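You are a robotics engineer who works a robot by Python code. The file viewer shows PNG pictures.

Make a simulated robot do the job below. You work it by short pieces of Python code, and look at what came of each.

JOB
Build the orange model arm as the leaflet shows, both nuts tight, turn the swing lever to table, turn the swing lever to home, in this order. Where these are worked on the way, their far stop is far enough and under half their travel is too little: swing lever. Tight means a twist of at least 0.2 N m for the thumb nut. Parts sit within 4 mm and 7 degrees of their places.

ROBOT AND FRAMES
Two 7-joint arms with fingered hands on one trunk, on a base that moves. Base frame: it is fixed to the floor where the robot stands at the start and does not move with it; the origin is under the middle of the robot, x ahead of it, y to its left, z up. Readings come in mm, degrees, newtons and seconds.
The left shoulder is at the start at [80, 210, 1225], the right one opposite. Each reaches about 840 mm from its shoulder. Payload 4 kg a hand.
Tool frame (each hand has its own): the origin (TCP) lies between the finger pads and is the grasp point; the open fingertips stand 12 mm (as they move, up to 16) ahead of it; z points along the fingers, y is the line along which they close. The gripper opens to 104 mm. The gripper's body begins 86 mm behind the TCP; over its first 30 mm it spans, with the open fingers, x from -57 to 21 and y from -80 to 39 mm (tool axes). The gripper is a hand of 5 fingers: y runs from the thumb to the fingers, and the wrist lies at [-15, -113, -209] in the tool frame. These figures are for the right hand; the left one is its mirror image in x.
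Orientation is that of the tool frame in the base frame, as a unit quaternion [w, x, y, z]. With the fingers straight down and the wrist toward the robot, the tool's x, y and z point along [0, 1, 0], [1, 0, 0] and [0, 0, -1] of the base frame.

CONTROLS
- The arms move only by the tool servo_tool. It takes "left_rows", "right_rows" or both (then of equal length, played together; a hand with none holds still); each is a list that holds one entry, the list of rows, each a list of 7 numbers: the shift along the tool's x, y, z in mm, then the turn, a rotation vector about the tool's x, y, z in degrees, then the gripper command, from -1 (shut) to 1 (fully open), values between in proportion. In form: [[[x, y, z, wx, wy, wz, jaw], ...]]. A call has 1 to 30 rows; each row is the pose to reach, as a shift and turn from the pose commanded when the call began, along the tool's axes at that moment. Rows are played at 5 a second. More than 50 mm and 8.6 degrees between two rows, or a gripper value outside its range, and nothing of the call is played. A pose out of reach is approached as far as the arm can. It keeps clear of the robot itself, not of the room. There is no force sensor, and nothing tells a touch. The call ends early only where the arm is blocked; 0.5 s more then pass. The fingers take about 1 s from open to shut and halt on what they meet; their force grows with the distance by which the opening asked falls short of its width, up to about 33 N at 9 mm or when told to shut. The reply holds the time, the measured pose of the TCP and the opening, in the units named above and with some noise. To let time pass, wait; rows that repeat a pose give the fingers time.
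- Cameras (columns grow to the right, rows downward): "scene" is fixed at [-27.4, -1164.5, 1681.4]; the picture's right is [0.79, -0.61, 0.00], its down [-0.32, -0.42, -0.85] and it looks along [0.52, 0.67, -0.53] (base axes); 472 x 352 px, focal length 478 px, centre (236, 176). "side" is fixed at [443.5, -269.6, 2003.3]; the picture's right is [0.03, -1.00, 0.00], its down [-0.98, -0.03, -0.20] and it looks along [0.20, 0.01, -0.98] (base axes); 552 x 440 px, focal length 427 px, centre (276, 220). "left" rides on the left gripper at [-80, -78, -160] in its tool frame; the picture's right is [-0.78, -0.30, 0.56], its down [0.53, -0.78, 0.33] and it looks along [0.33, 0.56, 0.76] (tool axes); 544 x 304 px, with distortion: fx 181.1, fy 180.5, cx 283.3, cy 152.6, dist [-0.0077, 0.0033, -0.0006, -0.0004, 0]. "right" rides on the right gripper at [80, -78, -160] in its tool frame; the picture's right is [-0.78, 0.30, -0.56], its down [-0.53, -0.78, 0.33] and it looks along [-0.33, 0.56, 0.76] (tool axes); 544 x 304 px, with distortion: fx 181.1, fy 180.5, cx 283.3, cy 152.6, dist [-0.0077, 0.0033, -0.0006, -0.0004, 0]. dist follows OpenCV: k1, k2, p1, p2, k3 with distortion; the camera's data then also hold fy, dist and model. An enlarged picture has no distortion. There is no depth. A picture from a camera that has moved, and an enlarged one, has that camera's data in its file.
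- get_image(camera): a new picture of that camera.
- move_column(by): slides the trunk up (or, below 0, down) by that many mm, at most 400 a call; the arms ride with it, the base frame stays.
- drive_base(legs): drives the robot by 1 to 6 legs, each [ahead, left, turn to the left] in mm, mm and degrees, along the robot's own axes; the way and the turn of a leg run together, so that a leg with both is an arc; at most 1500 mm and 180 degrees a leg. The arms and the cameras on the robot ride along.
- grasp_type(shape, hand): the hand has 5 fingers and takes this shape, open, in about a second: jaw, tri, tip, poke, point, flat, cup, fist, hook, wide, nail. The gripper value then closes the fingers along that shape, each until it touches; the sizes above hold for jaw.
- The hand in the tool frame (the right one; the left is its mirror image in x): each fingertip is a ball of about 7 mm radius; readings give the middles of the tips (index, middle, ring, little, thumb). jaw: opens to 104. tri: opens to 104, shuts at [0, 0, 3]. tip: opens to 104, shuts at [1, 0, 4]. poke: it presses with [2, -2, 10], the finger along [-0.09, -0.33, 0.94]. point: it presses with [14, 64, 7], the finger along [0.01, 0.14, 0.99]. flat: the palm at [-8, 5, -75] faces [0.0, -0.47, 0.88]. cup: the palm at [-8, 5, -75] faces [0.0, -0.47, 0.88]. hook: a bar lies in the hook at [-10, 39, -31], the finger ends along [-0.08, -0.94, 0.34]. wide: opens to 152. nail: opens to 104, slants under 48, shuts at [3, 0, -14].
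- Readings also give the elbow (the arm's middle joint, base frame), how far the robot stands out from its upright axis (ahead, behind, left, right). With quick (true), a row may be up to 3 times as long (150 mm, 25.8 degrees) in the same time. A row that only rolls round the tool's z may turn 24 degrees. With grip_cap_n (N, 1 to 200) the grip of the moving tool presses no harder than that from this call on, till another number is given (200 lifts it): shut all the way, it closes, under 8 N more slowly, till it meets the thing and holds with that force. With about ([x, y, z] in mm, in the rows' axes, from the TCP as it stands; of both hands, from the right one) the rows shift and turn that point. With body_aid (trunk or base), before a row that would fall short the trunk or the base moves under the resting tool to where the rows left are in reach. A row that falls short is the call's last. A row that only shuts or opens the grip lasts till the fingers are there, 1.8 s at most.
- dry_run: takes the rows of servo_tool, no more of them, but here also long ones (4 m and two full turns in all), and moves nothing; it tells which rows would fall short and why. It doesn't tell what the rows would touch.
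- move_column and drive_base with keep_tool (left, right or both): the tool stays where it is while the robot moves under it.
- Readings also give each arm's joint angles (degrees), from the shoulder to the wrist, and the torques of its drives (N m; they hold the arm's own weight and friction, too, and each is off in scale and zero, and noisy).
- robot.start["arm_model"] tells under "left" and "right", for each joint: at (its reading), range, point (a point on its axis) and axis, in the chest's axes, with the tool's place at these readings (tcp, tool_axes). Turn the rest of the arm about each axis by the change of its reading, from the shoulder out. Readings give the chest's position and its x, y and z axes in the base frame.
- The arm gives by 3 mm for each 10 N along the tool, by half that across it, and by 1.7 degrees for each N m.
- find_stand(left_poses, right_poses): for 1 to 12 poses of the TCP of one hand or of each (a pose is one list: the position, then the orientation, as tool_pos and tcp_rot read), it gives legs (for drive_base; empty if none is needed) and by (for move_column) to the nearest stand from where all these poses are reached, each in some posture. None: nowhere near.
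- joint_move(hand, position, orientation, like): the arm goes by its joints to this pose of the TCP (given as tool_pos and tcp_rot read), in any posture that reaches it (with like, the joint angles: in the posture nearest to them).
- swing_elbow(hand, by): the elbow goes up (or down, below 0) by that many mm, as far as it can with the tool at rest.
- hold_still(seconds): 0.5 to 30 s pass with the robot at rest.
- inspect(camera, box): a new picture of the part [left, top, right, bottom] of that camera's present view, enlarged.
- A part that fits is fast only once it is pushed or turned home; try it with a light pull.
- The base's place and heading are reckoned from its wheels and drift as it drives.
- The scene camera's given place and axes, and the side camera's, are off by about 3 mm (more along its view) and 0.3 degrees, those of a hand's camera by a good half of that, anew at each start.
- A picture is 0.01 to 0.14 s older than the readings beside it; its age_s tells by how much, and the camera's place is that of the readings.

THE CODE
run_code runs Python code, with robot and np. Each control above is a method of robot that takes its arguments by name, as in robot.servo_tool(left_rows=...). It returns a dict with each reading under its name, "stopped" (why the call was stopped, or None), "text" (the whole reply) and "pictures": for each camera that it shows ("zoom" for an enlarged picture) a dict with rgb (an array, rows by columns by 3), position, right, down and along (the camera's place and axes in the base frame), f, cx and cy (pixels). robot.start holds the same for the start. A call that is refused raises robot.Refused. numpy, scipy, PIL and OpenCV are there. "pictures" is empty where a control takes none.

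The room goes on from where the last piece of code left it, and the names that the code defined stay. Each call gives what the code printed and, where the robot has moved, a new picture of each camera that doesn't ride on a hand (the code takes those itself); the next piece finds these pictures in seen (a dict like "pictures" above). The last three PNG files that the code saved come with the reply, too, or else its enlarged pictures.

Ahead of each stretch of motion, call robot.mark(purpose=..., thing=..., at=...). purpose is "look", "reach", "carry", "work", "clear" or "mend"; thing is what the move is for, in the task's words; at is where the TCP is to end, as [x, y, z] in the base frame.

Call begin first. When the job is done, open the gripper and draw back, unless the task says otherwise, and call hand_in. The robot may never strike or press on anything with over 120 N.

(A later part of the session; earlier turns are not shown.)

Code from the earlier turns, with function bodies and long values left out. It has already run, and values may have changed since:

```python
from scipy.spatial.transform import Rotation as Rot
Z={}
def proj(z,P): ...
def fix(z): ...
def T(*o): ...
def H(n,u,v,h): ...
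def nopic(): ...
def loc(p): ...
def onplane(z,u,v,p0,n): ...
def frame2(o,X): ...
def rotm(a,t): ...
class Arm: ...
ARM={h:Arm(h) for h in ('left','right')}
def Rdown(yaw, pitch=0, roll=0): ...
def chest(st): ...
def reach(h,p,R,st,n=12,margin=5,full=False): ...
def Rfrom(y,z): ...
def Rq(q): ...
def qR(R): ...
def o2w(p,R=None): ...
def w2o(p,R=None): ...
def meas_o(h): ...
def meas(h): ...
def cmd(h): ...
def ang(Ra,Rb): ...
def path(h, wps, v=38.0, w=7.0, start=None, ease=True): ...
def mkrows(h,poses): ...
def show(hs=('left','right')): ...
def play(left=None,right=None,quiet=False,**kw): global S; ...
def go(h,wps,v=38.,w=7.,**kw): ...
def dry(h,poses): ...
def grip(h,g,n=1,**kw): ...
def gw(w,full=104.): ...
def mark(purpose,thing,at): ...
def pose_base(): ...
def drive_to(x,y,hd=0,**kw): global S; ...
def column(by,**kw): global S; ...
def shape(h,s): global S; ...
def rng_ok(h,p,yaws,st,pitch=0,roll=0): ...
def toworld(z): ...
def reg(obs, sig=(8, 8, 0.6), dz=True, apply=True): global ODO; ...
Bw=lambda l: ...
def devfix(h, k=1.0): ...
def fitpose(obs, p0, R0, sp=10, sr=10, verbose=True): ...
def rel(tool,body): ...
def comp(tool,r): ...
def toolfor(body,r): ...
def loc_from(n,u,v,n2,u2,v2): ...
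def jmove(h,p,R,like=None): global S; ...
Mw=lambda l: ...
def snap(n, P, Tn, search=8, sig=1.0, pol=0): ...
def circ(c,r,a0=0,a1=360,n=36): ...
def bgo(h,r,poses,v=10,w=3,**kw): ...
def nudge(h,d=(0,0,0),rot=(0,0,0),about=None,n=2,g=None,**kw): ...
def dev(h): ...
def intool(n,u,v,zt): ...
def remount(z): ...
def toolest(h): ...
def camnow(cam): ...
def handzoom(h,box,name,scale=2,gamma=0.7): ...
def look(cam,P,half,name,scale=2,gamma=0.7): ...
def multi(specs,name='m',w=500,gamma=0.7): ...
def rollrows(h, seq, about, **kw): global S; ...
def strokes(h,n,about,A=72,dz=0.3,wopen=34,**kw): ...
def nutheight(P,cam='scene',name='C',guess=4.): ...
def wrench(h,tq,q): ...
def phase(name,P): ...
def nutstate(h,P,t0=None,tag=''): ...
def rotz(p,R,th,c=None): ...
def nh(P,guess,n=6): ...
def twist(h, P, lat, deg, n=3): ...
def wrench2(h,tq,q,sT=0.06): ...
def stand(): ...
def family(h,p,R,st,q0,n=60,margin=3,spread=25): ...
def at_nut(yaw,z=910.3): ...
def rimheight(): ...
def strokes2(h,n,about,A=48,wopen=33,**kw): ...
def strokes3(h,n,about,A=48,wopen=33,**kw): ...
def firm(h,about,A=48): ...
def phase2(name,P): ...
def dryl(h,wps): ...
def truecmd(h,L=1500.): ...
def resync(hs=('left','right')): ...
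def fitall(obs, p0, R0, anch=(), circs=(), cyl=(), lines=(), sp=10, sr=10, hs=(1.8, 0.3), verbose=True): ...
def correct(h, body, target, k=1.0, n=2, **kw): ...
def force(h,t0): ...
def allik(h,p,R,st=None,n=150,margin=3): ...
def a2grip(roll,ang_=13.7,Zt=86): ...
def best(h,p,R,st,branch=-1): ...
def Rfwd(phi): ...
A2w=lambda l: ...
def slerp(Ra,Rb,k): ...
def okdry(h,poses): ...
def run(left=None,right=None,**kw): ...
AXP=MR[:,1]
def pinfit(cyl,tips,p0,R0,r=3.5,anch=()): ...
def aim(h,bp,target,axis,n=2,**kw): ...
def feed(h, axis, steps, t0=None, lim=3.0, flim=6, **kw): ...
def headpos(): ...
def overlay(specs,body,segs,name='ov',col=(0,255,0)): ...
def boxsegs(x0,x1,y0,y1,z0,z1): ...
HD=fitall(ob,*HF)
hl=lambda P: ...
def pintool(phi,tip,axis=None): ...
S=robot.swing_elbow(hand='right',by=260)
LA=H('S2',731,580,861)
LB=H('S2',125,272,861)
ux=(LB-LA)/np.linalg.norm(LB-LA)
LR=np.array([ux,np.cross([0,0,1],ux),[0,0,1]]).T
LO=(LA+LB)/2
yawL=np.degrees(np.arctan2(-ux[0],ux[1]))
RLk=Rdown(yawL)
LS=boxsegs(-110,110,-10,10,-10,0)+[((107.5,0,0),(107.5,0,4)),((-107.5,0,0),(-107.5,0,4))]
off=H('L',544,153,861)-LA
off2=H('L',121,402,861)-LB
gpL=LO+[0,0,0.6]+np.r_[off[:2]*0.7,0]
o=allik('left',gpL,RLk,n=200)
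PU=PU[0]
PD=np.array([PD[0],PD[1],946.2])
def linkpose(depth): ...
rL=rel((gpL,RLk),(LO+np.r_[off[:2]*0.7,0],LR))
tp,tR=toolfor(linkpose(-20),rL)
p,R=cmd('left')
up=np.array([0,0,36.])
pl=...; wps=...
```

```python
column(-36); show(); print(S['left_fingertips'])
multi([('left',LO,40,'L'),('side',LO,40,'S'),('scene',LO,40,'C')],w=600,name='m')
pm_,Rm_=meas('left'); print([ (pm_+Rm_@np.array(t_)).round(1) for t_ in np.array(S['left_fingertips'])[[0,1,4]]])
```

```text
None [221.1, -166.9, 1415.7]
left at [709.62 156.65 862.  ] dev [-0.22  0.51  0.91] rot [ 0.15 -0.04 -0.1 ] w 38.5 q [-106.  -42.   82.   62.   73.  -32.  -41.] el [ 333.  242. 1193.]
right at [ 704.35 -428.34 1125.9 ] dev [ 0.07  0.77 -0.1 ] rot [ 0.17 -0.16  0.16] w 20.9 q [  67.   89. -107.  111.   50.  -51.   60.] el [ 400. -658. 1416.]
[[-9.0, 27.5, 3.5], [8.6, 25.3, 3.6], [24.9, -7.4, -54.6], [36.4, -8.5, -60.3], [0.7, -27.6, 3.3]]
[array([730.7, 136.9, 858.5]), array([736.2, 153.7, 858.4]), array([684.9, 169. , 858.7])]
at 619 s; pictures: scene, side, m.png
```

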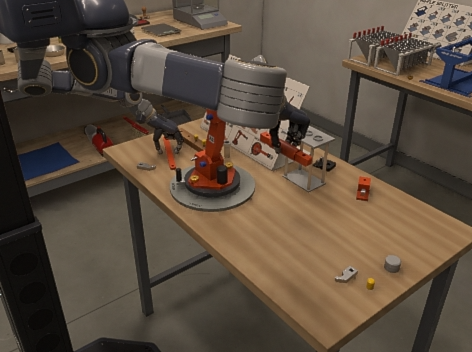

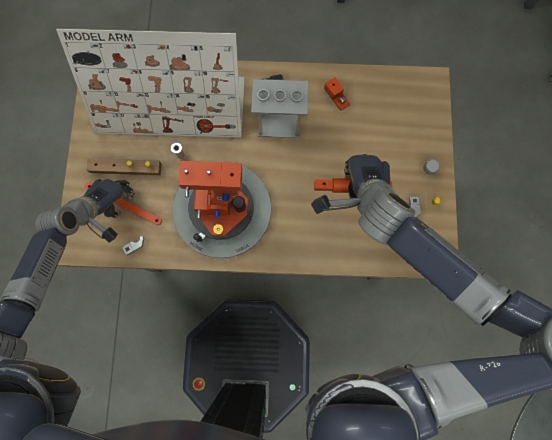

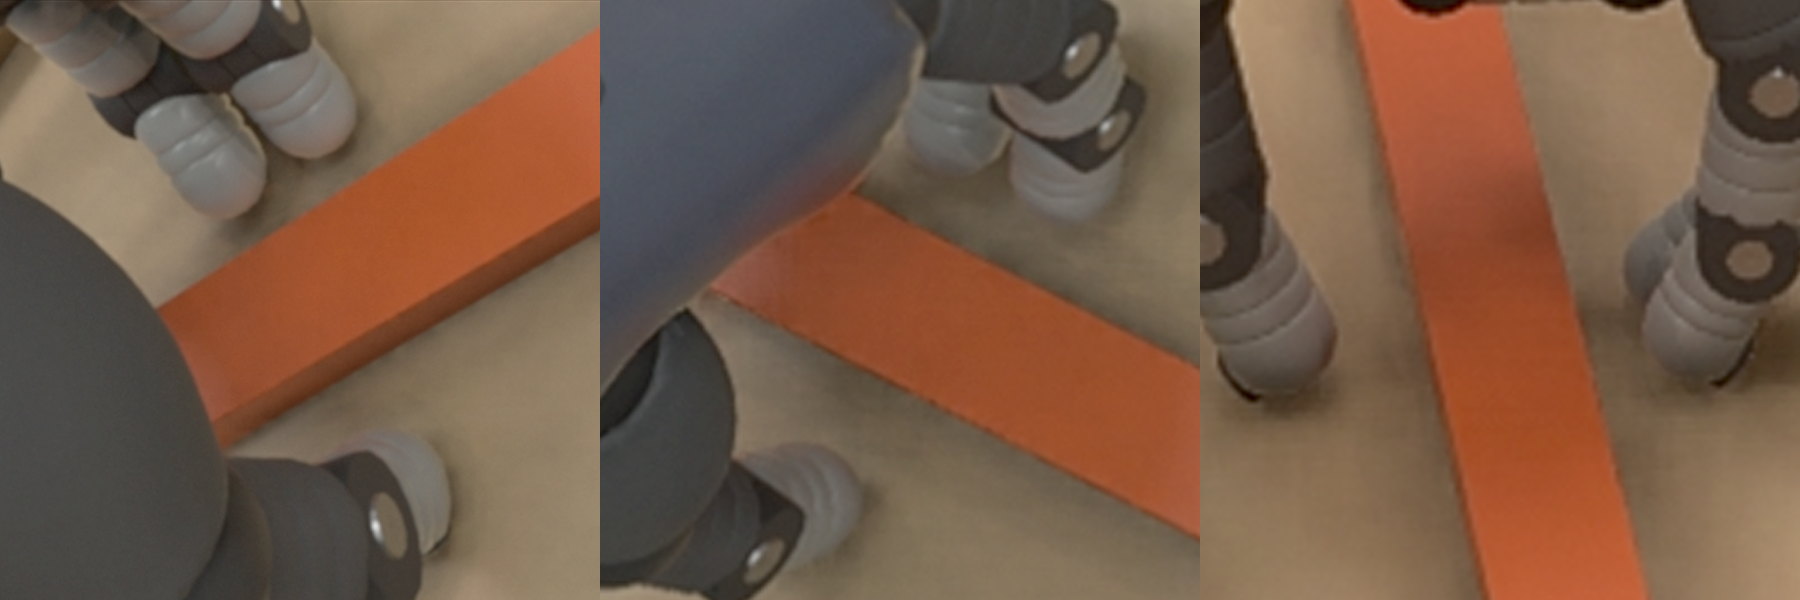

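```python
print('thumb',T('S',808,497,'C',1284,341),'index',T('S',1062,172,'C',1698,331))
grip('left',-1,grip_cap_n=22); print(S['left_fingertips'])
mark('carry','link',tp)
p,R=cmd('left'); run(left=path('left',[(p+[0,0,30],R,-1,10)])); print(S['left_fingertips'])
b0=comp(meas('left'),rL)
multi([('left',b0[0],125,'L'),('side',b0[0],125,'S'),('scene',b0[0],125,'C')],w=600,name='m'); overlay(['L','S','C'],b0,LS)
```

```text
thumb (array([683.29, 166.11, 859.58]), [0.2, 0.2]) index (array([729.36, 137.25, 858.03]), [0.0, 0.0])
left at [710.31 155.34 862.5 ] dev [ 0.46 -0.8   1.41] rot [ 0.15 -0.04 -0.1 ] w 12.2 q [-106.  -42.   82.   62.   73.  -32.  -41.] el [ 333.  242. 1193.]
[[-7.6, 11.4, 4.7], [8.1, 12.5, 3.9], [24.2, -7.6, -59.9], [36.7, -8.6, -65.5], [-0.6, -17.3, 2.9]]
left at [710.32 156.34 890.8 ] dev [ 0.48  0.2  -0.29] rot [ 0.24  0.02 -0.1 ] w 11.9 q [-104.  -44.   81.   68.   69.  -34.  -35.] el [ 326.  256. 1203.]
[[-7.6, 11.4, 4.7], [8.1, 12.5, 3.9], [24.9, -5.6, -65.3], [36.9, -5.0, -71.7], [-0.6, -17.3, 2.9]]
at 622 s; pictures: scene, side, m.png, ov.png
```

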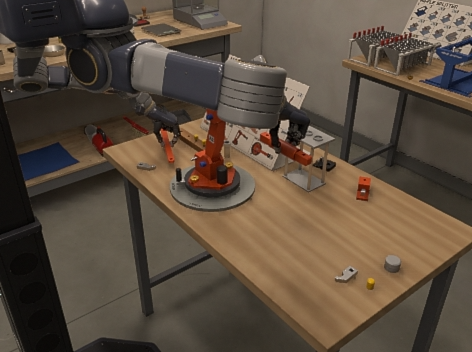

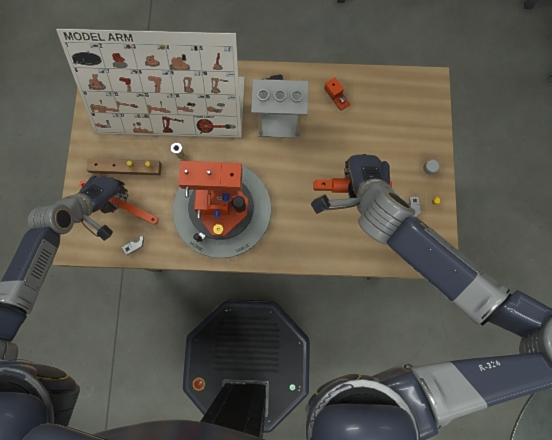

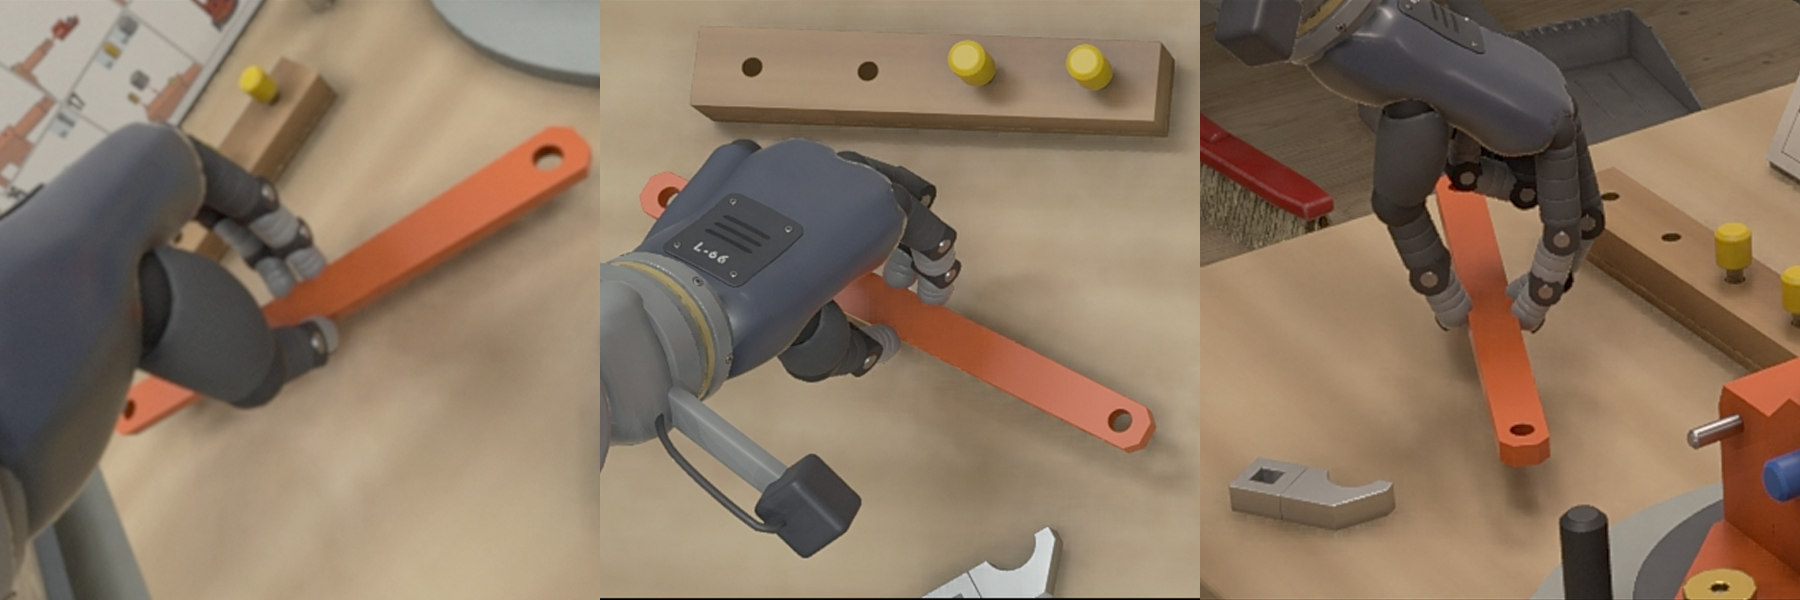

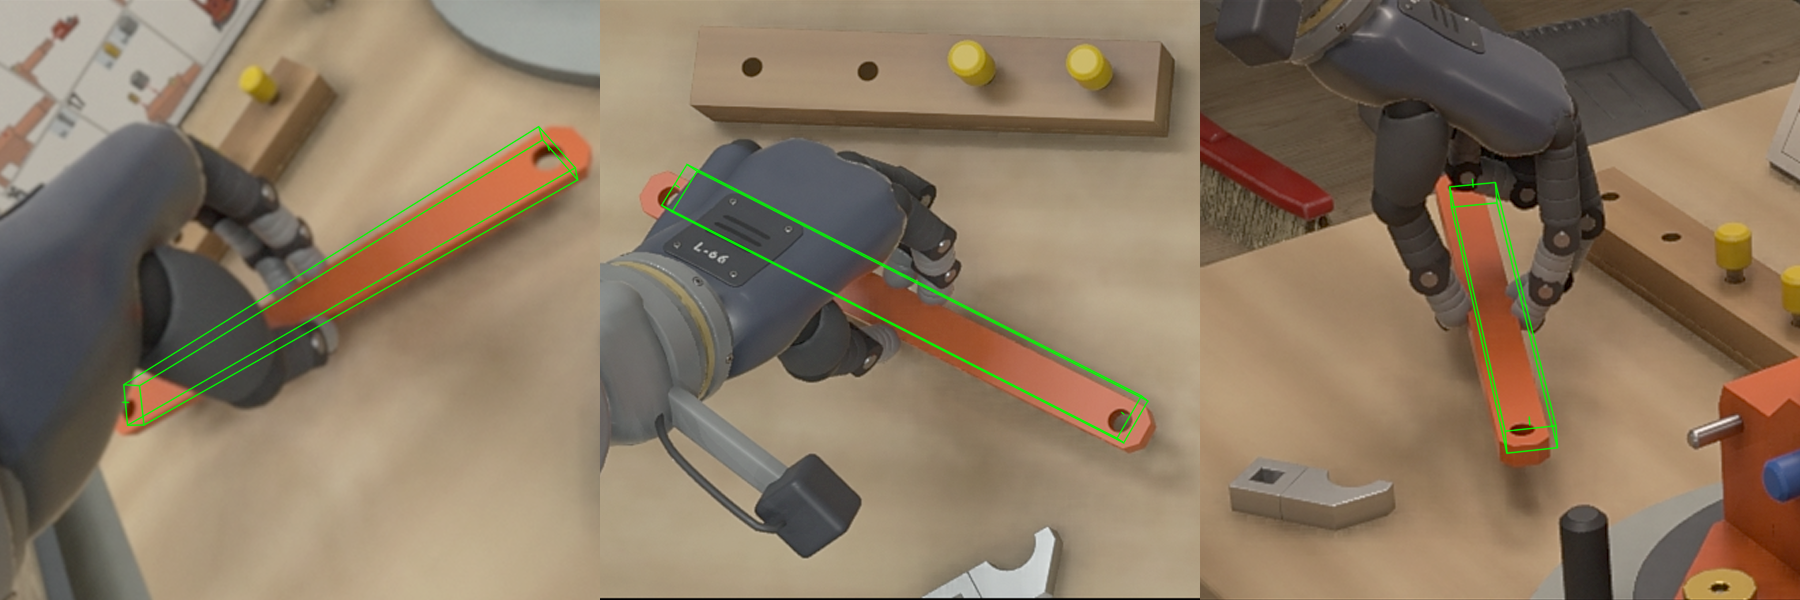

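```python
bL=fitall([('S',[-107.5,0,0],1120,420),('S',[107.5,0,0],668,198),('C',[-107.5,0,0],1522,429),('L',[-107.5,0,0],547,157),('L',[107.5,0,0],130,408)],*b0,sr=4)
rL=rel(meas('left'),bL); print(rL[0],np.degrees(Rot.from_matrix(rL[1]@np.diag([1,-1,-1])).as_rotvec()))
column(48); show()
tp,tR=toolfor(linkpose(-20),rL); p,R=cmd('left')
wps=[(np.array([680,125,1020.]),slerp(R,tR,0.3),-1),(np.array([620,20,1068.]),slerp(R,tR,0.85),-1),(tp+[-8,14,3],tR,-1),(tp,tR,-1,15)]
pl=path('left',wps); print(len(pl),dryl('left',[(x[0],x[1]) for x in pl]+[(tp+AXP*16,tR),(tp+AXP*34,tR)]))
for x in pl:
    b_=comp((x[0],x[1]),rL); print((b_[0]+b_[1]@[-120,0,-10]).round(),(b_[0]+b_[1]@[120,0,-10]).round())
```

```text
fit shift [-3.61  2.86 -0.31] rot [ 0.77 -0.36  0.85] sd [0.37 0.53 0.89 1.7  3.67 0.14] 
 cams ['left'] [-0.05  1.28 -3.46 -0.2  -0.05 -0.01] 
 res [-0.2  0.1  0.1 -0.   0.2  0.   0.1 -0.  -0.1  0.1]
[ 1.06 -4.49  0.92] [ 0.    0.85 -0.85]
None [222.7, -167.0, 1461.2]
left at [710.2  154.84 937.8 ] dev [ 0.18 -1.85 -0.82] rot [ 0.24  0.01 -0.08] w 11.9 q [-104.  -44.   80.   68.   69.  -35.  -34.] el [ 325.  256. 1248.]
right at [ 705.34 -429.05 1172.4 ] dev [ 0.94 -0.04 -1.58] rot [ 0.17  0.   -0.  ] w 21.0 q [  67.   89. -107.  111.   50.  -51.   60.] el [ 403. -660. 1462.]
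18 every row is in reach
[652.  50. 931.] [756. 265. 945.]
[642.  49. 941.] [756. 257. 977.]
[632.  48. 949.] [ 755.  246. 1007.]
[624.  47. 955.] [ 753.  234. 1035.]
[618.  47. 957.] [ 749.  220. 1058.]
[612.  46. 956.] [ 744.  205. 1078.]
[606.  46. 955.] [ 736.  189. 1097.]
[600.  45. 954.] [ 725.  172. 1115.]
[596.  44. 953.] [ 714.  153. 1132.]
[593.  42. 953.] [ 701.  134. 1147.]
[592.  39. 952.] [ 688.  112. 1160.]
[594.  33. 952.] [ 675.   89. 1170.]
[598.  25. 951.] [ 664.   63. 1178.]
[606.  15. 949.] [ 654.   36. 1184.]
[619. -14. 944.] [ 647.   -9. 1182.]
[634. -49. 937.] [ 642.  -59. 1177.]
[644. -66. 934.] [ 645.  -81. 1173.]
[648. -70. 933.] [ 649.  -85. 1172.]
at 624 s; pictures: scene, side
```

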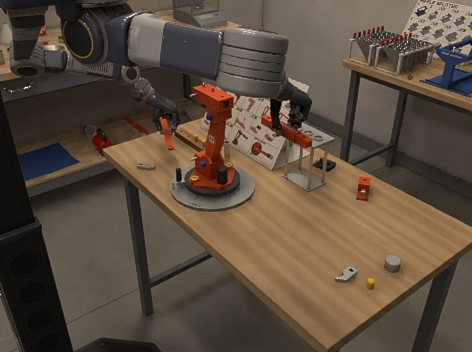

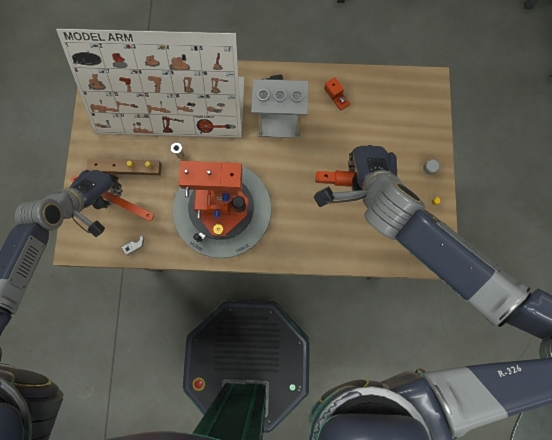

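```python
run(left=pl)
b0=comp(meas('left'),rL)
multi([('side',PU-AXP*12,32,'SU'),('scene',PU-AXP*12,32,'CU'),('left',PU-AXP*12,45,'LU')],w=560,name='m')
multi([('side',PD-AXP*12,32,'SD'),('scene',PD-AXP*12,32,'CD'),('left',PD-AXP*12,32,'LD')],w=560,name='m2')
for n in ['SU','CU','LU']: print(n,proj(Z[n],b0[0]+b0[1]@[107.5,0,0]),proj(Z[n],PU))
for n in ['SD','CD','LD']: print(n,proj(Z[n],b0[0]+b0[1]@[-107.5,0,0]),proj(Z[n],PD))
```

```text
left at [ 636.02  -83.64 1050.7 ] dev [-1.3  -1.5  -0.42] rot [ 0.06  0.39 -0.13] w 12.0 q [-60. -31.  22.  88.   7.  27. -88.] el [ 204.  185. 1213.]
SU [287.66 352.14] [288.42 178.3 ]
CU [784.23 296.97] [928.33 255.5 ]
LU [1352.54  270.74] [1456.49  280.63]
SD [287.28 368.56] [287.85 177.27]
CD [772.97 321.92] [928.23 248.25]
LD [1394.29  225.98] [1409.87  321.13]
at 628 s; pictures: scene, side, m.png, m2.png
```

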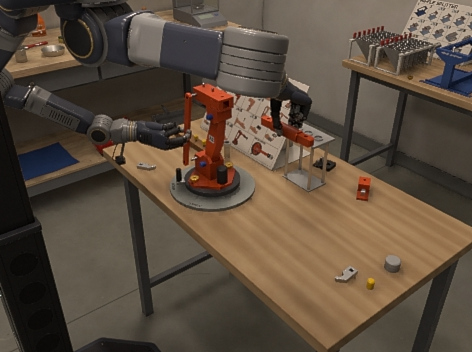

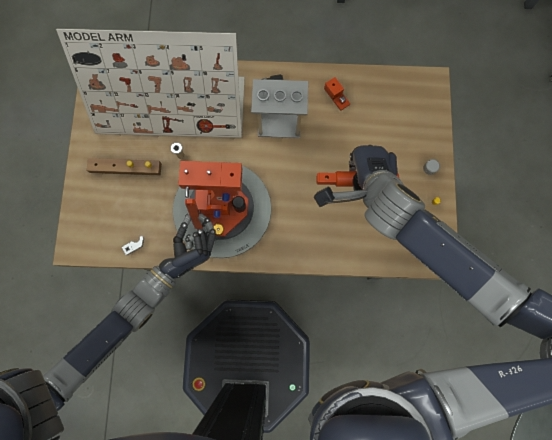

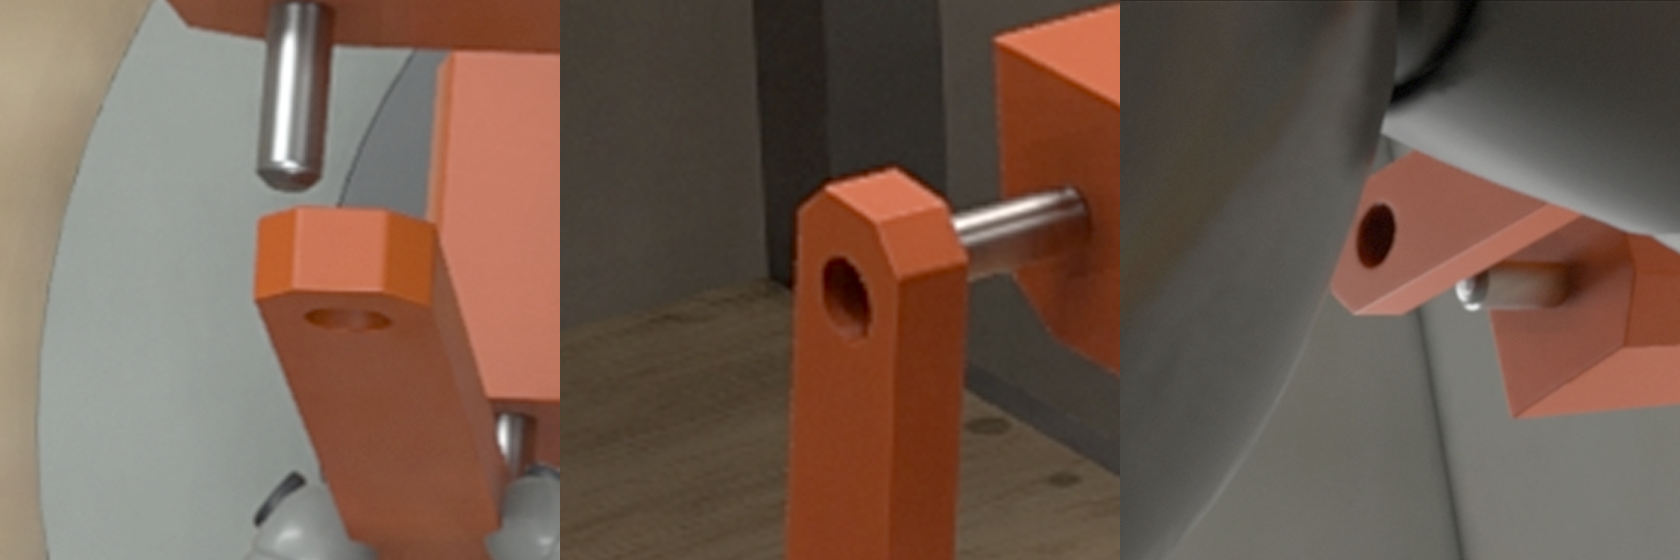

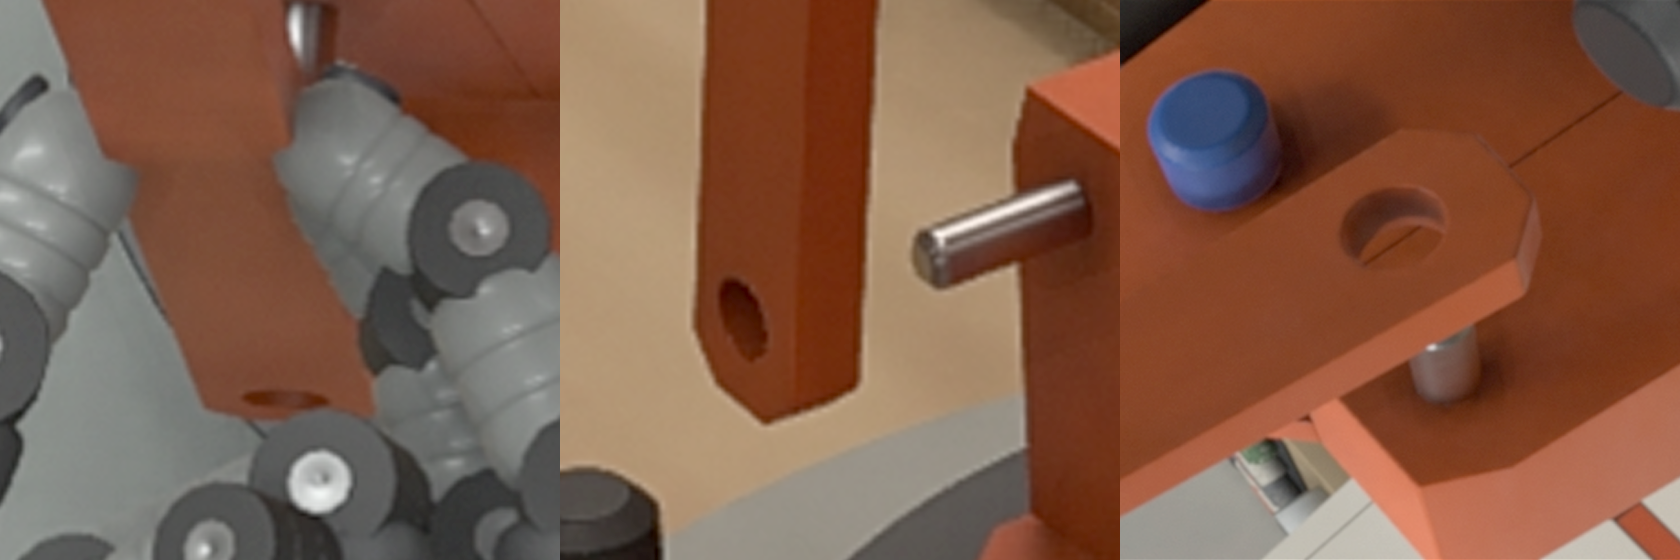

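```python
hu,e1=T('SU',348,319,'CU',847,297); hd,e2=T('SD',285,398,'CD',743,320); print(hu,e1,hd,e2,np.linalg.norm(hu-hd))
print('pegs',PU,PD,onplane(Z['CD'],926,259,PD,np.array([0,1.,0])),onplane(Z['CD'],926,259,PD,AXP))
ob=[('SU',[107.5,0,0],348,319),('CU',[107.5,0,0],847,297),('SD',[-107.5,0,0],285,398),('CD',[-107.5,0,0],743,320),
    ('SU',[119.5,-5,0],381,292),('SU',[119.5,5,0],292,292),('SU',[119.5,-5,-10],388,210),('SU',[119.5,5,-10],299,209)]
print('Y axis',b0[1][:,1])
bL=fitall(ob,*b0); print(bL[0],np.degrees(Rot.from_matrix(bL[1]@linkpose(0)[1].T).as_rotvec()))
```

```text
[ 641.83  -92.96 1160.62] [0.12, 0.12] [632.23 -72.69 946.57] [0.17, 0.17] 215.22174873554133
pegs [ 658.49  -84.51 1158.73] [658.1  -71.31 946.2 ] [657.72 -71.31 944.91] [658.11 -70.7  944.5 ]
Y axis [0.01 1.   0.06]
fit shift [-0.17 -3.59  1.55] rot [1.81 1.86 1.87] sd [0.24 0.26 0.41 0.13 0.18 1.73] 
 cams [] [] 
 res [ 0.   0.2 -0.4  0.1 -0.   0.2  0.2 -0.1  0.2  0.2  0.1 -0.2 -0.  -0.2 -0.1 -0.4]
[ 636.84  -82.84 1053.63] [1.86 2.25 1.75]
at 628 s; pictures: none, as the robot has not moved
```

```python
PD=np.array([657.9,-71.3,945.0])
correct('left',bL,linkpose(-13.5),n=3)
def linkpics():
    multi([('side',PU-AXP*5,32,'SU'),('scene',PU-AXP*5,32,'CU'),('left',PU-AXP*5,45,'LU')],w=560,name='m')
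    multi([('side',PD-AXP*5,32,'SD'),('scene',PD-AXP*5,32,'CD'),('left',PD-AXP*5,32,'LD')],w=560,name='m2')
linkpics(); b0=linkpose(-13.5)
for n in ['SU','CU']: print(n,proj(Z[n],b0[0]+b0[1]@[107.5,0,0]),proj(Z[n],PU))
for n in ['SD','CD']: print(n,proj(Z[n],b0[0]+b0[1]@[-107.5,0,0]),proj(Z[n],PD))
```

```text
left at [ 645.1   -77.67 1050.5 ] dev [-0.18 -0.47  1.1 ] rot [-0.12  0.16 -0.  ] w 12.0 q [-65. -30.  27.  84.   5.  33. -84.] el [ 215.  190. 1213.]
SU [273.43 351.27] [283.51 237.63]
CU [777.04 293.64] [876.8  269.79]
SD [274.81 353.6 ] [283.27 237.19]
CD [777.25 305.46] [876.76 266.76]
at 629 s; pictures: scene, side, m.png, m2.png
```

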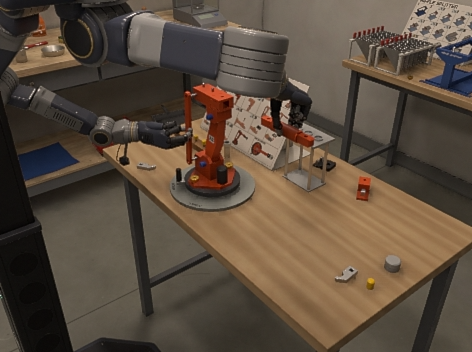

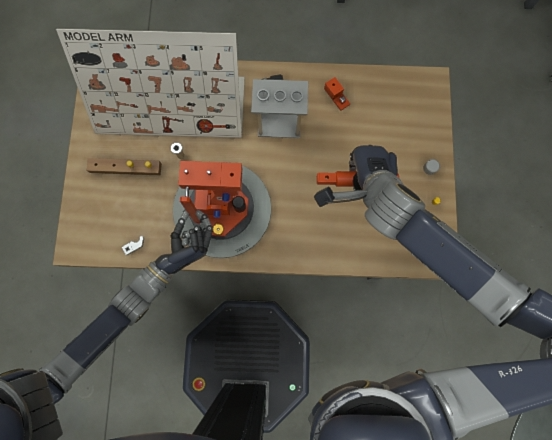

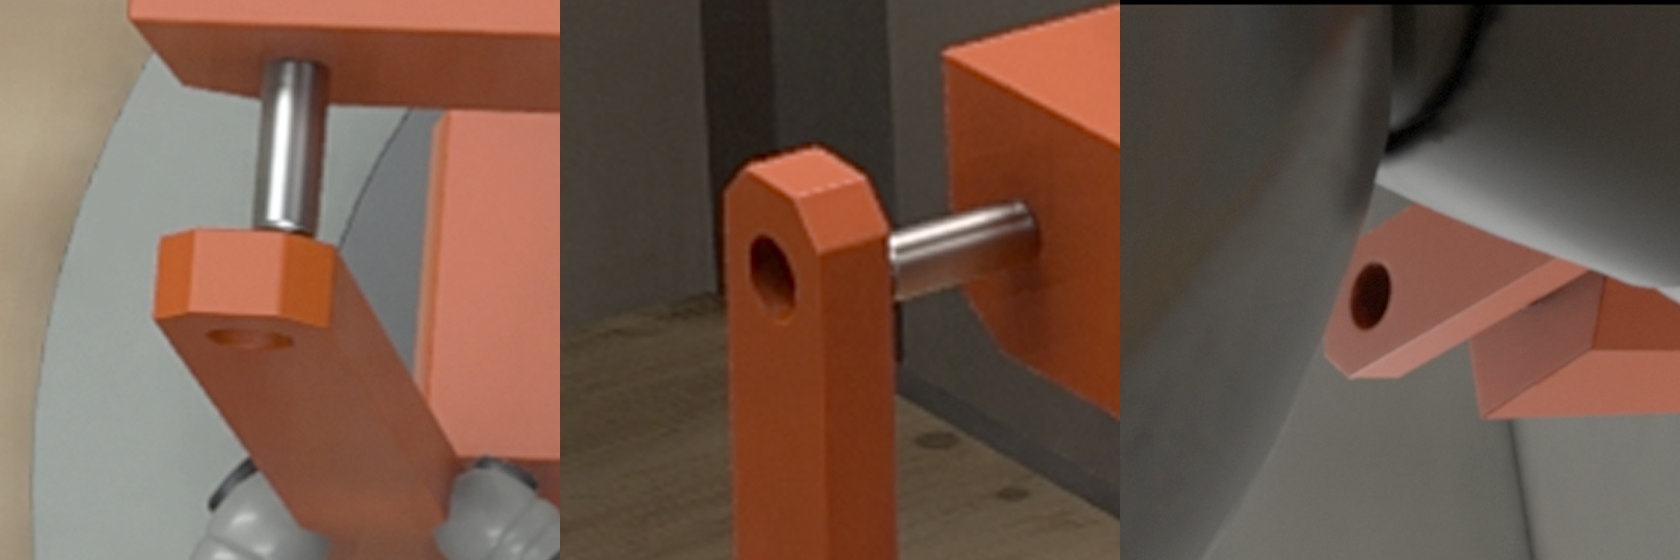

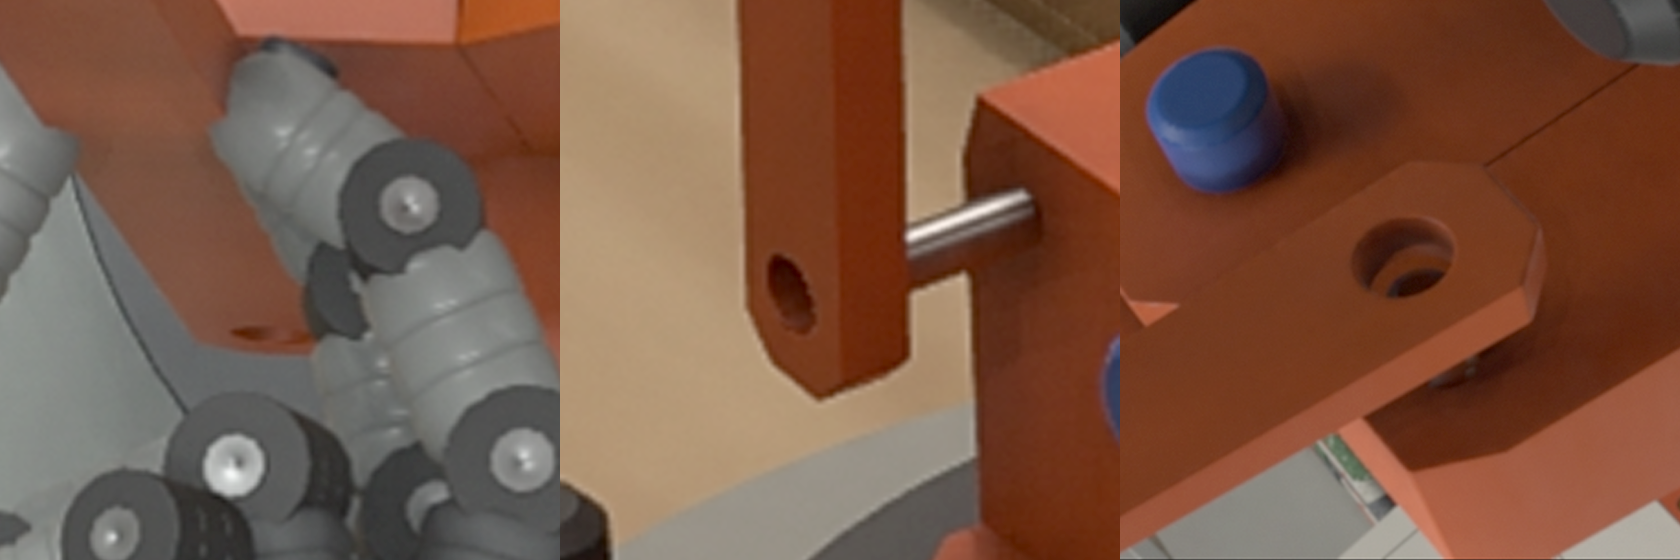

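```python
hu,e1=T('SU',250,337,'CU',774,280); hd,e2=T('SD',273,333,'CD',792,294); print(hu,e1,hd,e2,np.linalg.norm(hu-hd))
for h_,P_ in ((hu,PU),(hd,PD)): d=h_-P_; print('depth',d@AXP,'side',d-AXP*(d@AXP))
ob=[('SU',[107.5,0,0],250,337),('CU',[107.5,0,0],774,280),('SD',[-107.5,0,0],273,333),('CD',[-107.5,0,0],792,294),
    ('SU',[119.5,-5,0],279,315),('SU',[119.5,5,0],189,313),('SU',[119.5,-5,-10],283,232),('SU',[119.5,5,-10],195,230)]
bL=fitall(ob,*b0); print(bL[0],np.degrees(Rot.from_matrix(bL[1]@linkpose(0)[1].T).as_rotvec()))
```

```text
[ 646.43  -81.71 1159.62] [0.05, 0.05] [646.65 -70.9  945.21] [0.03, 0.03] 214.68634861476215
depth -12.076283812571665 side [0.02 2.7  0.89]
depth -11.255756413579896 side [0.   0.31 0.21]
fit shift [1.72 1.45 0.52] rot [-0.6  -0.39  1.43] sd [0.22 0.25 0.39 0.1  0.13 1.65] 
 cams [] [] 
 res [ 0.1  0.3 -0.1 -0.  -0.1 -0.   0.   0.1 -0.   0.1  0.   0.1  0.1 -0.3 -0.1 -0.3]
[ 646.41  -76.35 1052.43] [-0.6  -0.39  1.43]
at 629 s; pictures: none, as the robot has not moved
```

```python
mark('work','link',cmd('left')[0]+AXP*23)
t0=np.array(S['left_joint torques'])
nudge('left',[0,-0.2,-0.3],rot=[0.62,0,0],about=hd,n=2,quiet=True)
print(feed('left',AXP,[4,5],lim=2.5,flim=4)); print(force('left',t0))
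linkpics()
```

```text
fed 4 dev [-1.29  0.15 -0.53] force [ 3.41 -1.02 -0.81]
fed 5 dev [-0.42 -2.    0.07] force [-1.51  0.18  0.26]
True
[-0.35 -0.19  0.08]
at 632 s; pictures: scene, side, m.png, m2.png
```

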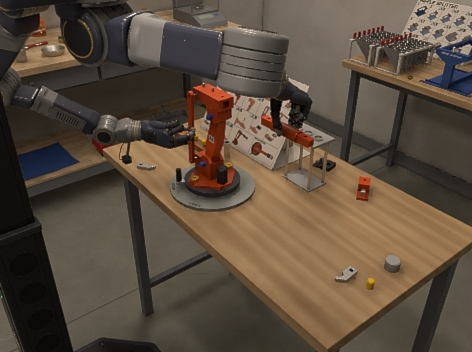

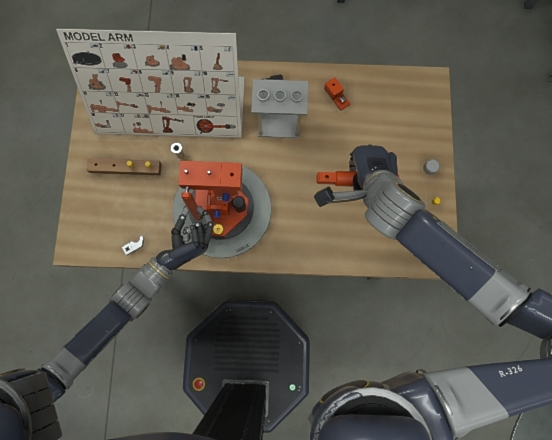

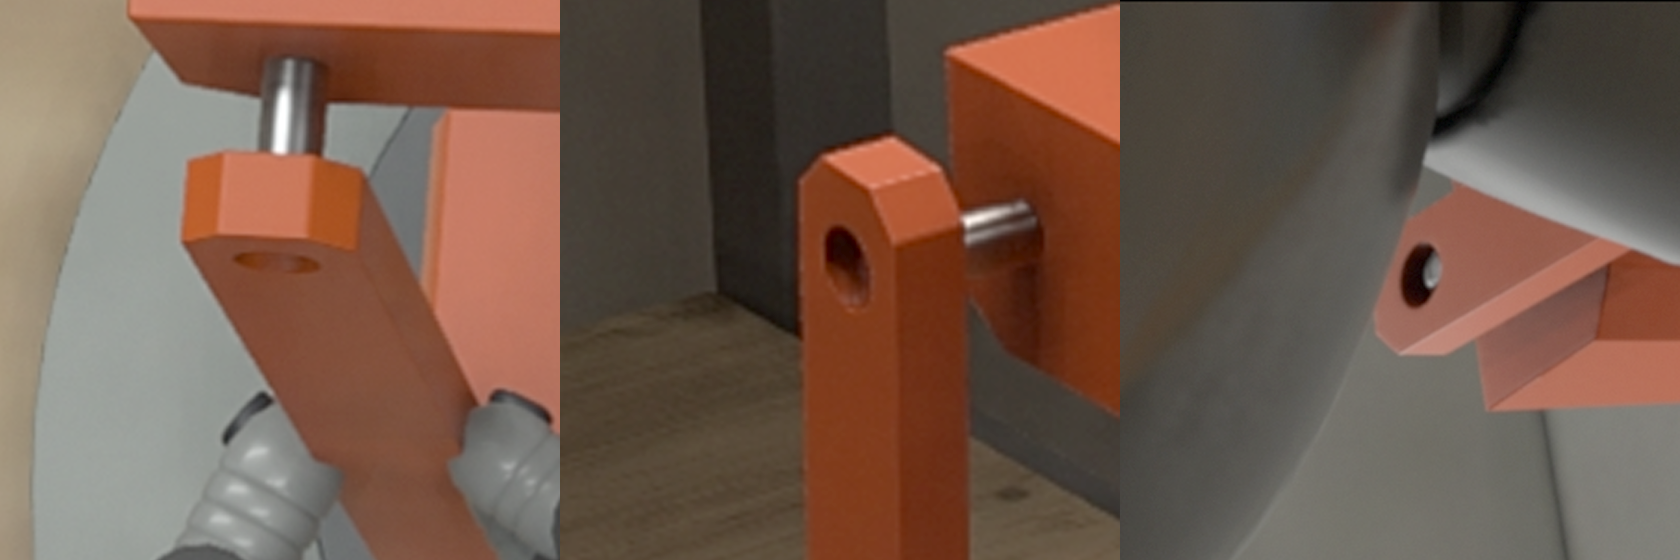

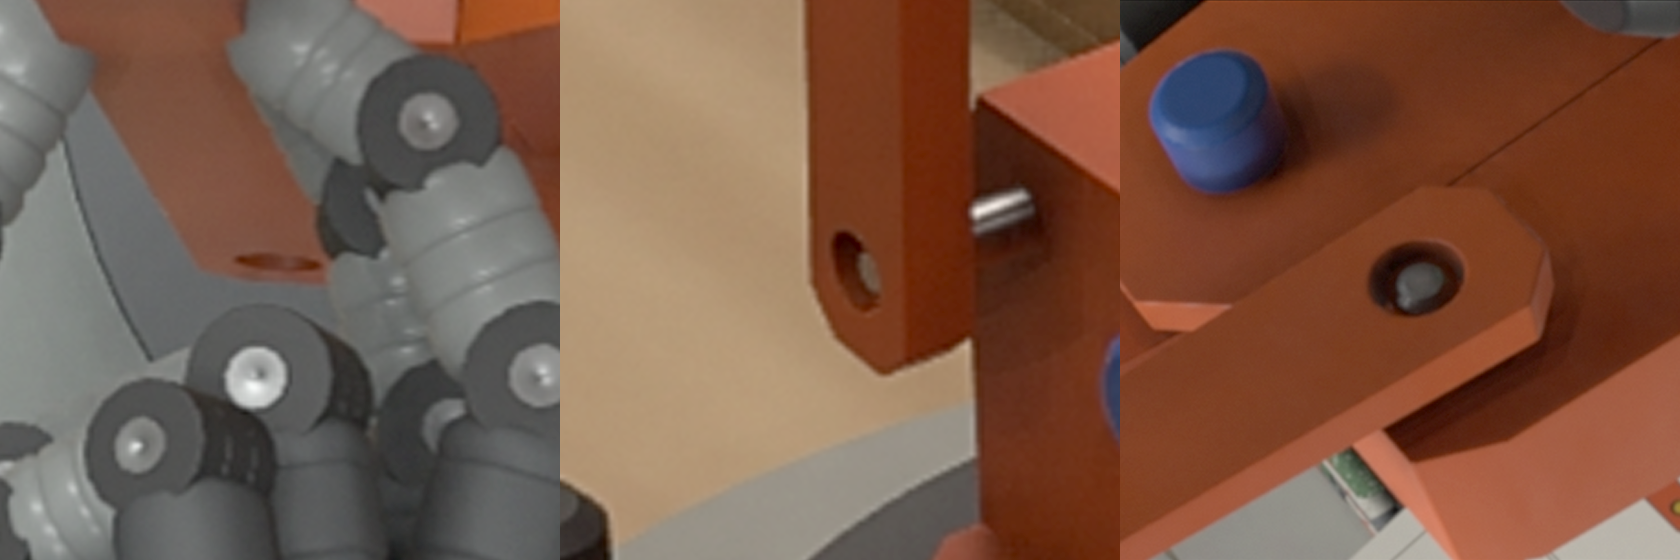

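```python
t0=np.array(S['left_joint torques'])
for d in [9,3,3,3]:
    nudge('left',AXP*d,n=2,quiet=True); print(d,'dev',dev('left'),'F',force('left',t0))
linkpics()
```

```text
9 dev [-0.8  -0.15 -0.53] F [-0.05  0.17 -0.23]
3 dev [ 1.   -0.39 -0.33] F [ 1.96 -0.39 -0.71]
3 dev [ 0.08 -1.6   0.17] F [ 3.12 -0.12 -0.67]
3 dev [-3.4  -0.47  1.27] F [ 9.3  -0.53 -0.68]
at 635 s; pictures: scene, side, m.png, m2.png
```

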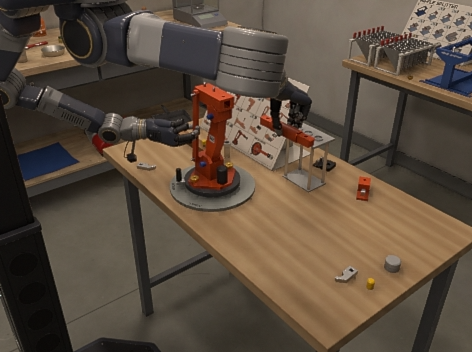

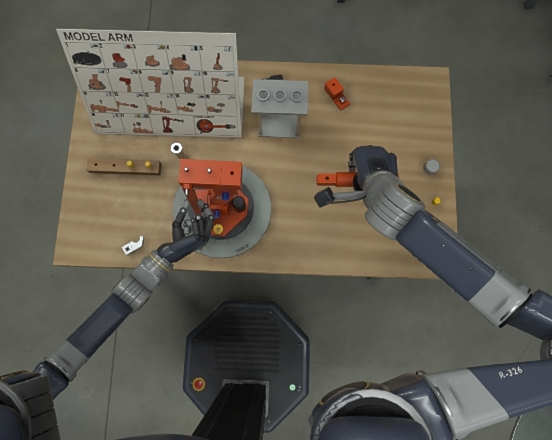

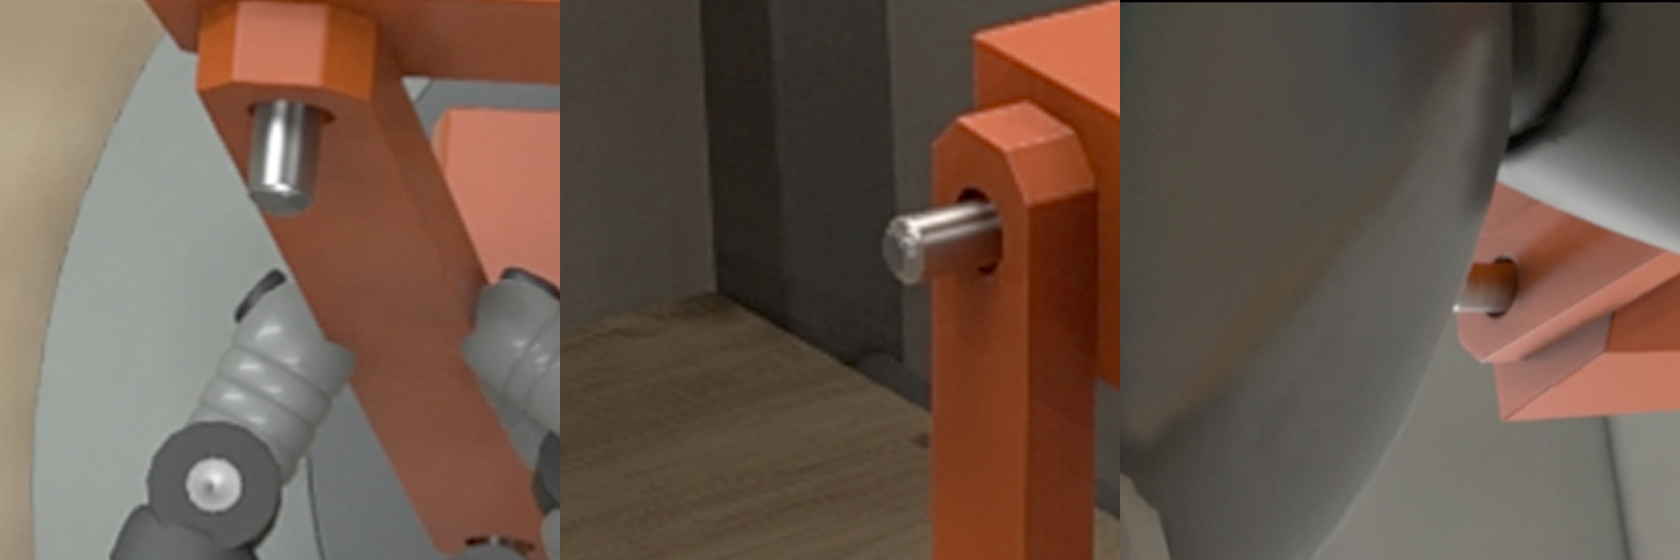

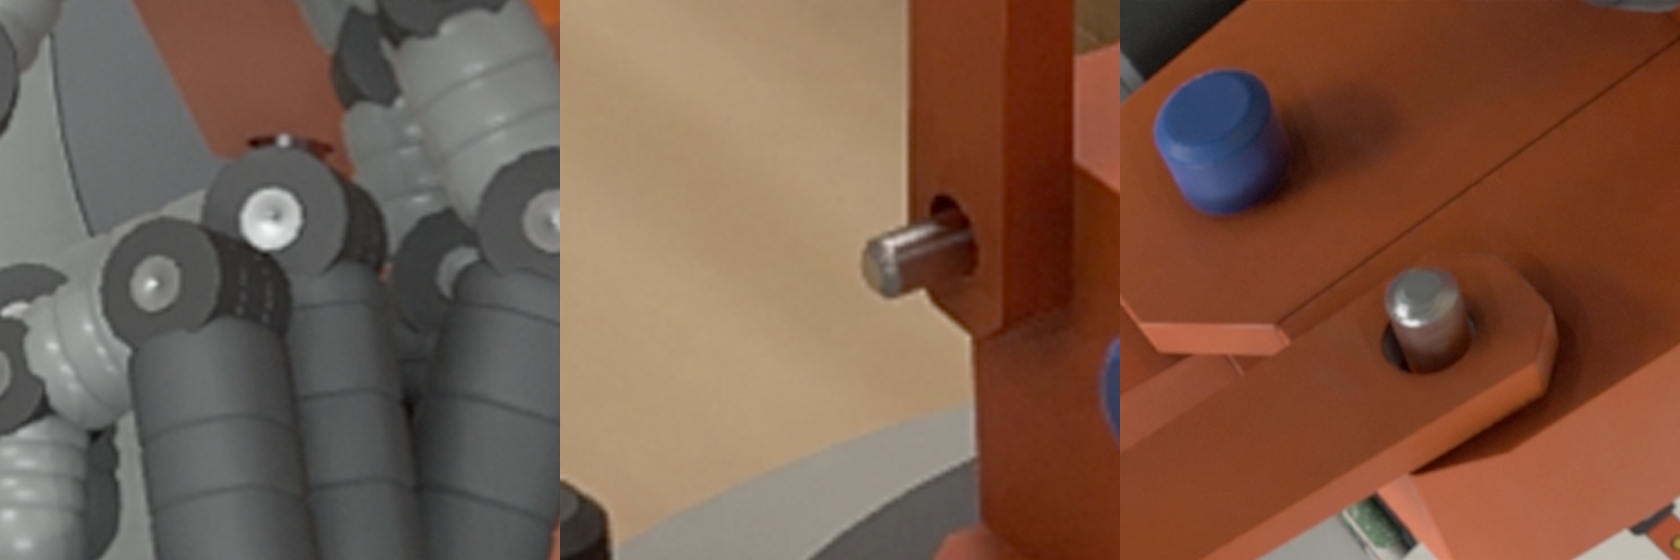

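```python
nudge('left',AXP*3,n=2,quiet=True); print('dev',dev('left'),'F',force('left',t0),S['left_fingertips'][0])
nudge('left',-AXP*9,n=4,quiet=True); print('dev',dev('left'),'F',force('left',t0))
linkpics()
```

```text
dev [-5.9  -0.55  1.07] F [12.91 -0.85 -2.07] [-9.1, 11.9, 4.5]
dev [ 0.11  0.12 -0.23] F [-0.81  0.73  0.73]
at 637 s; pictures: scene, side, m.png, m2.png
```

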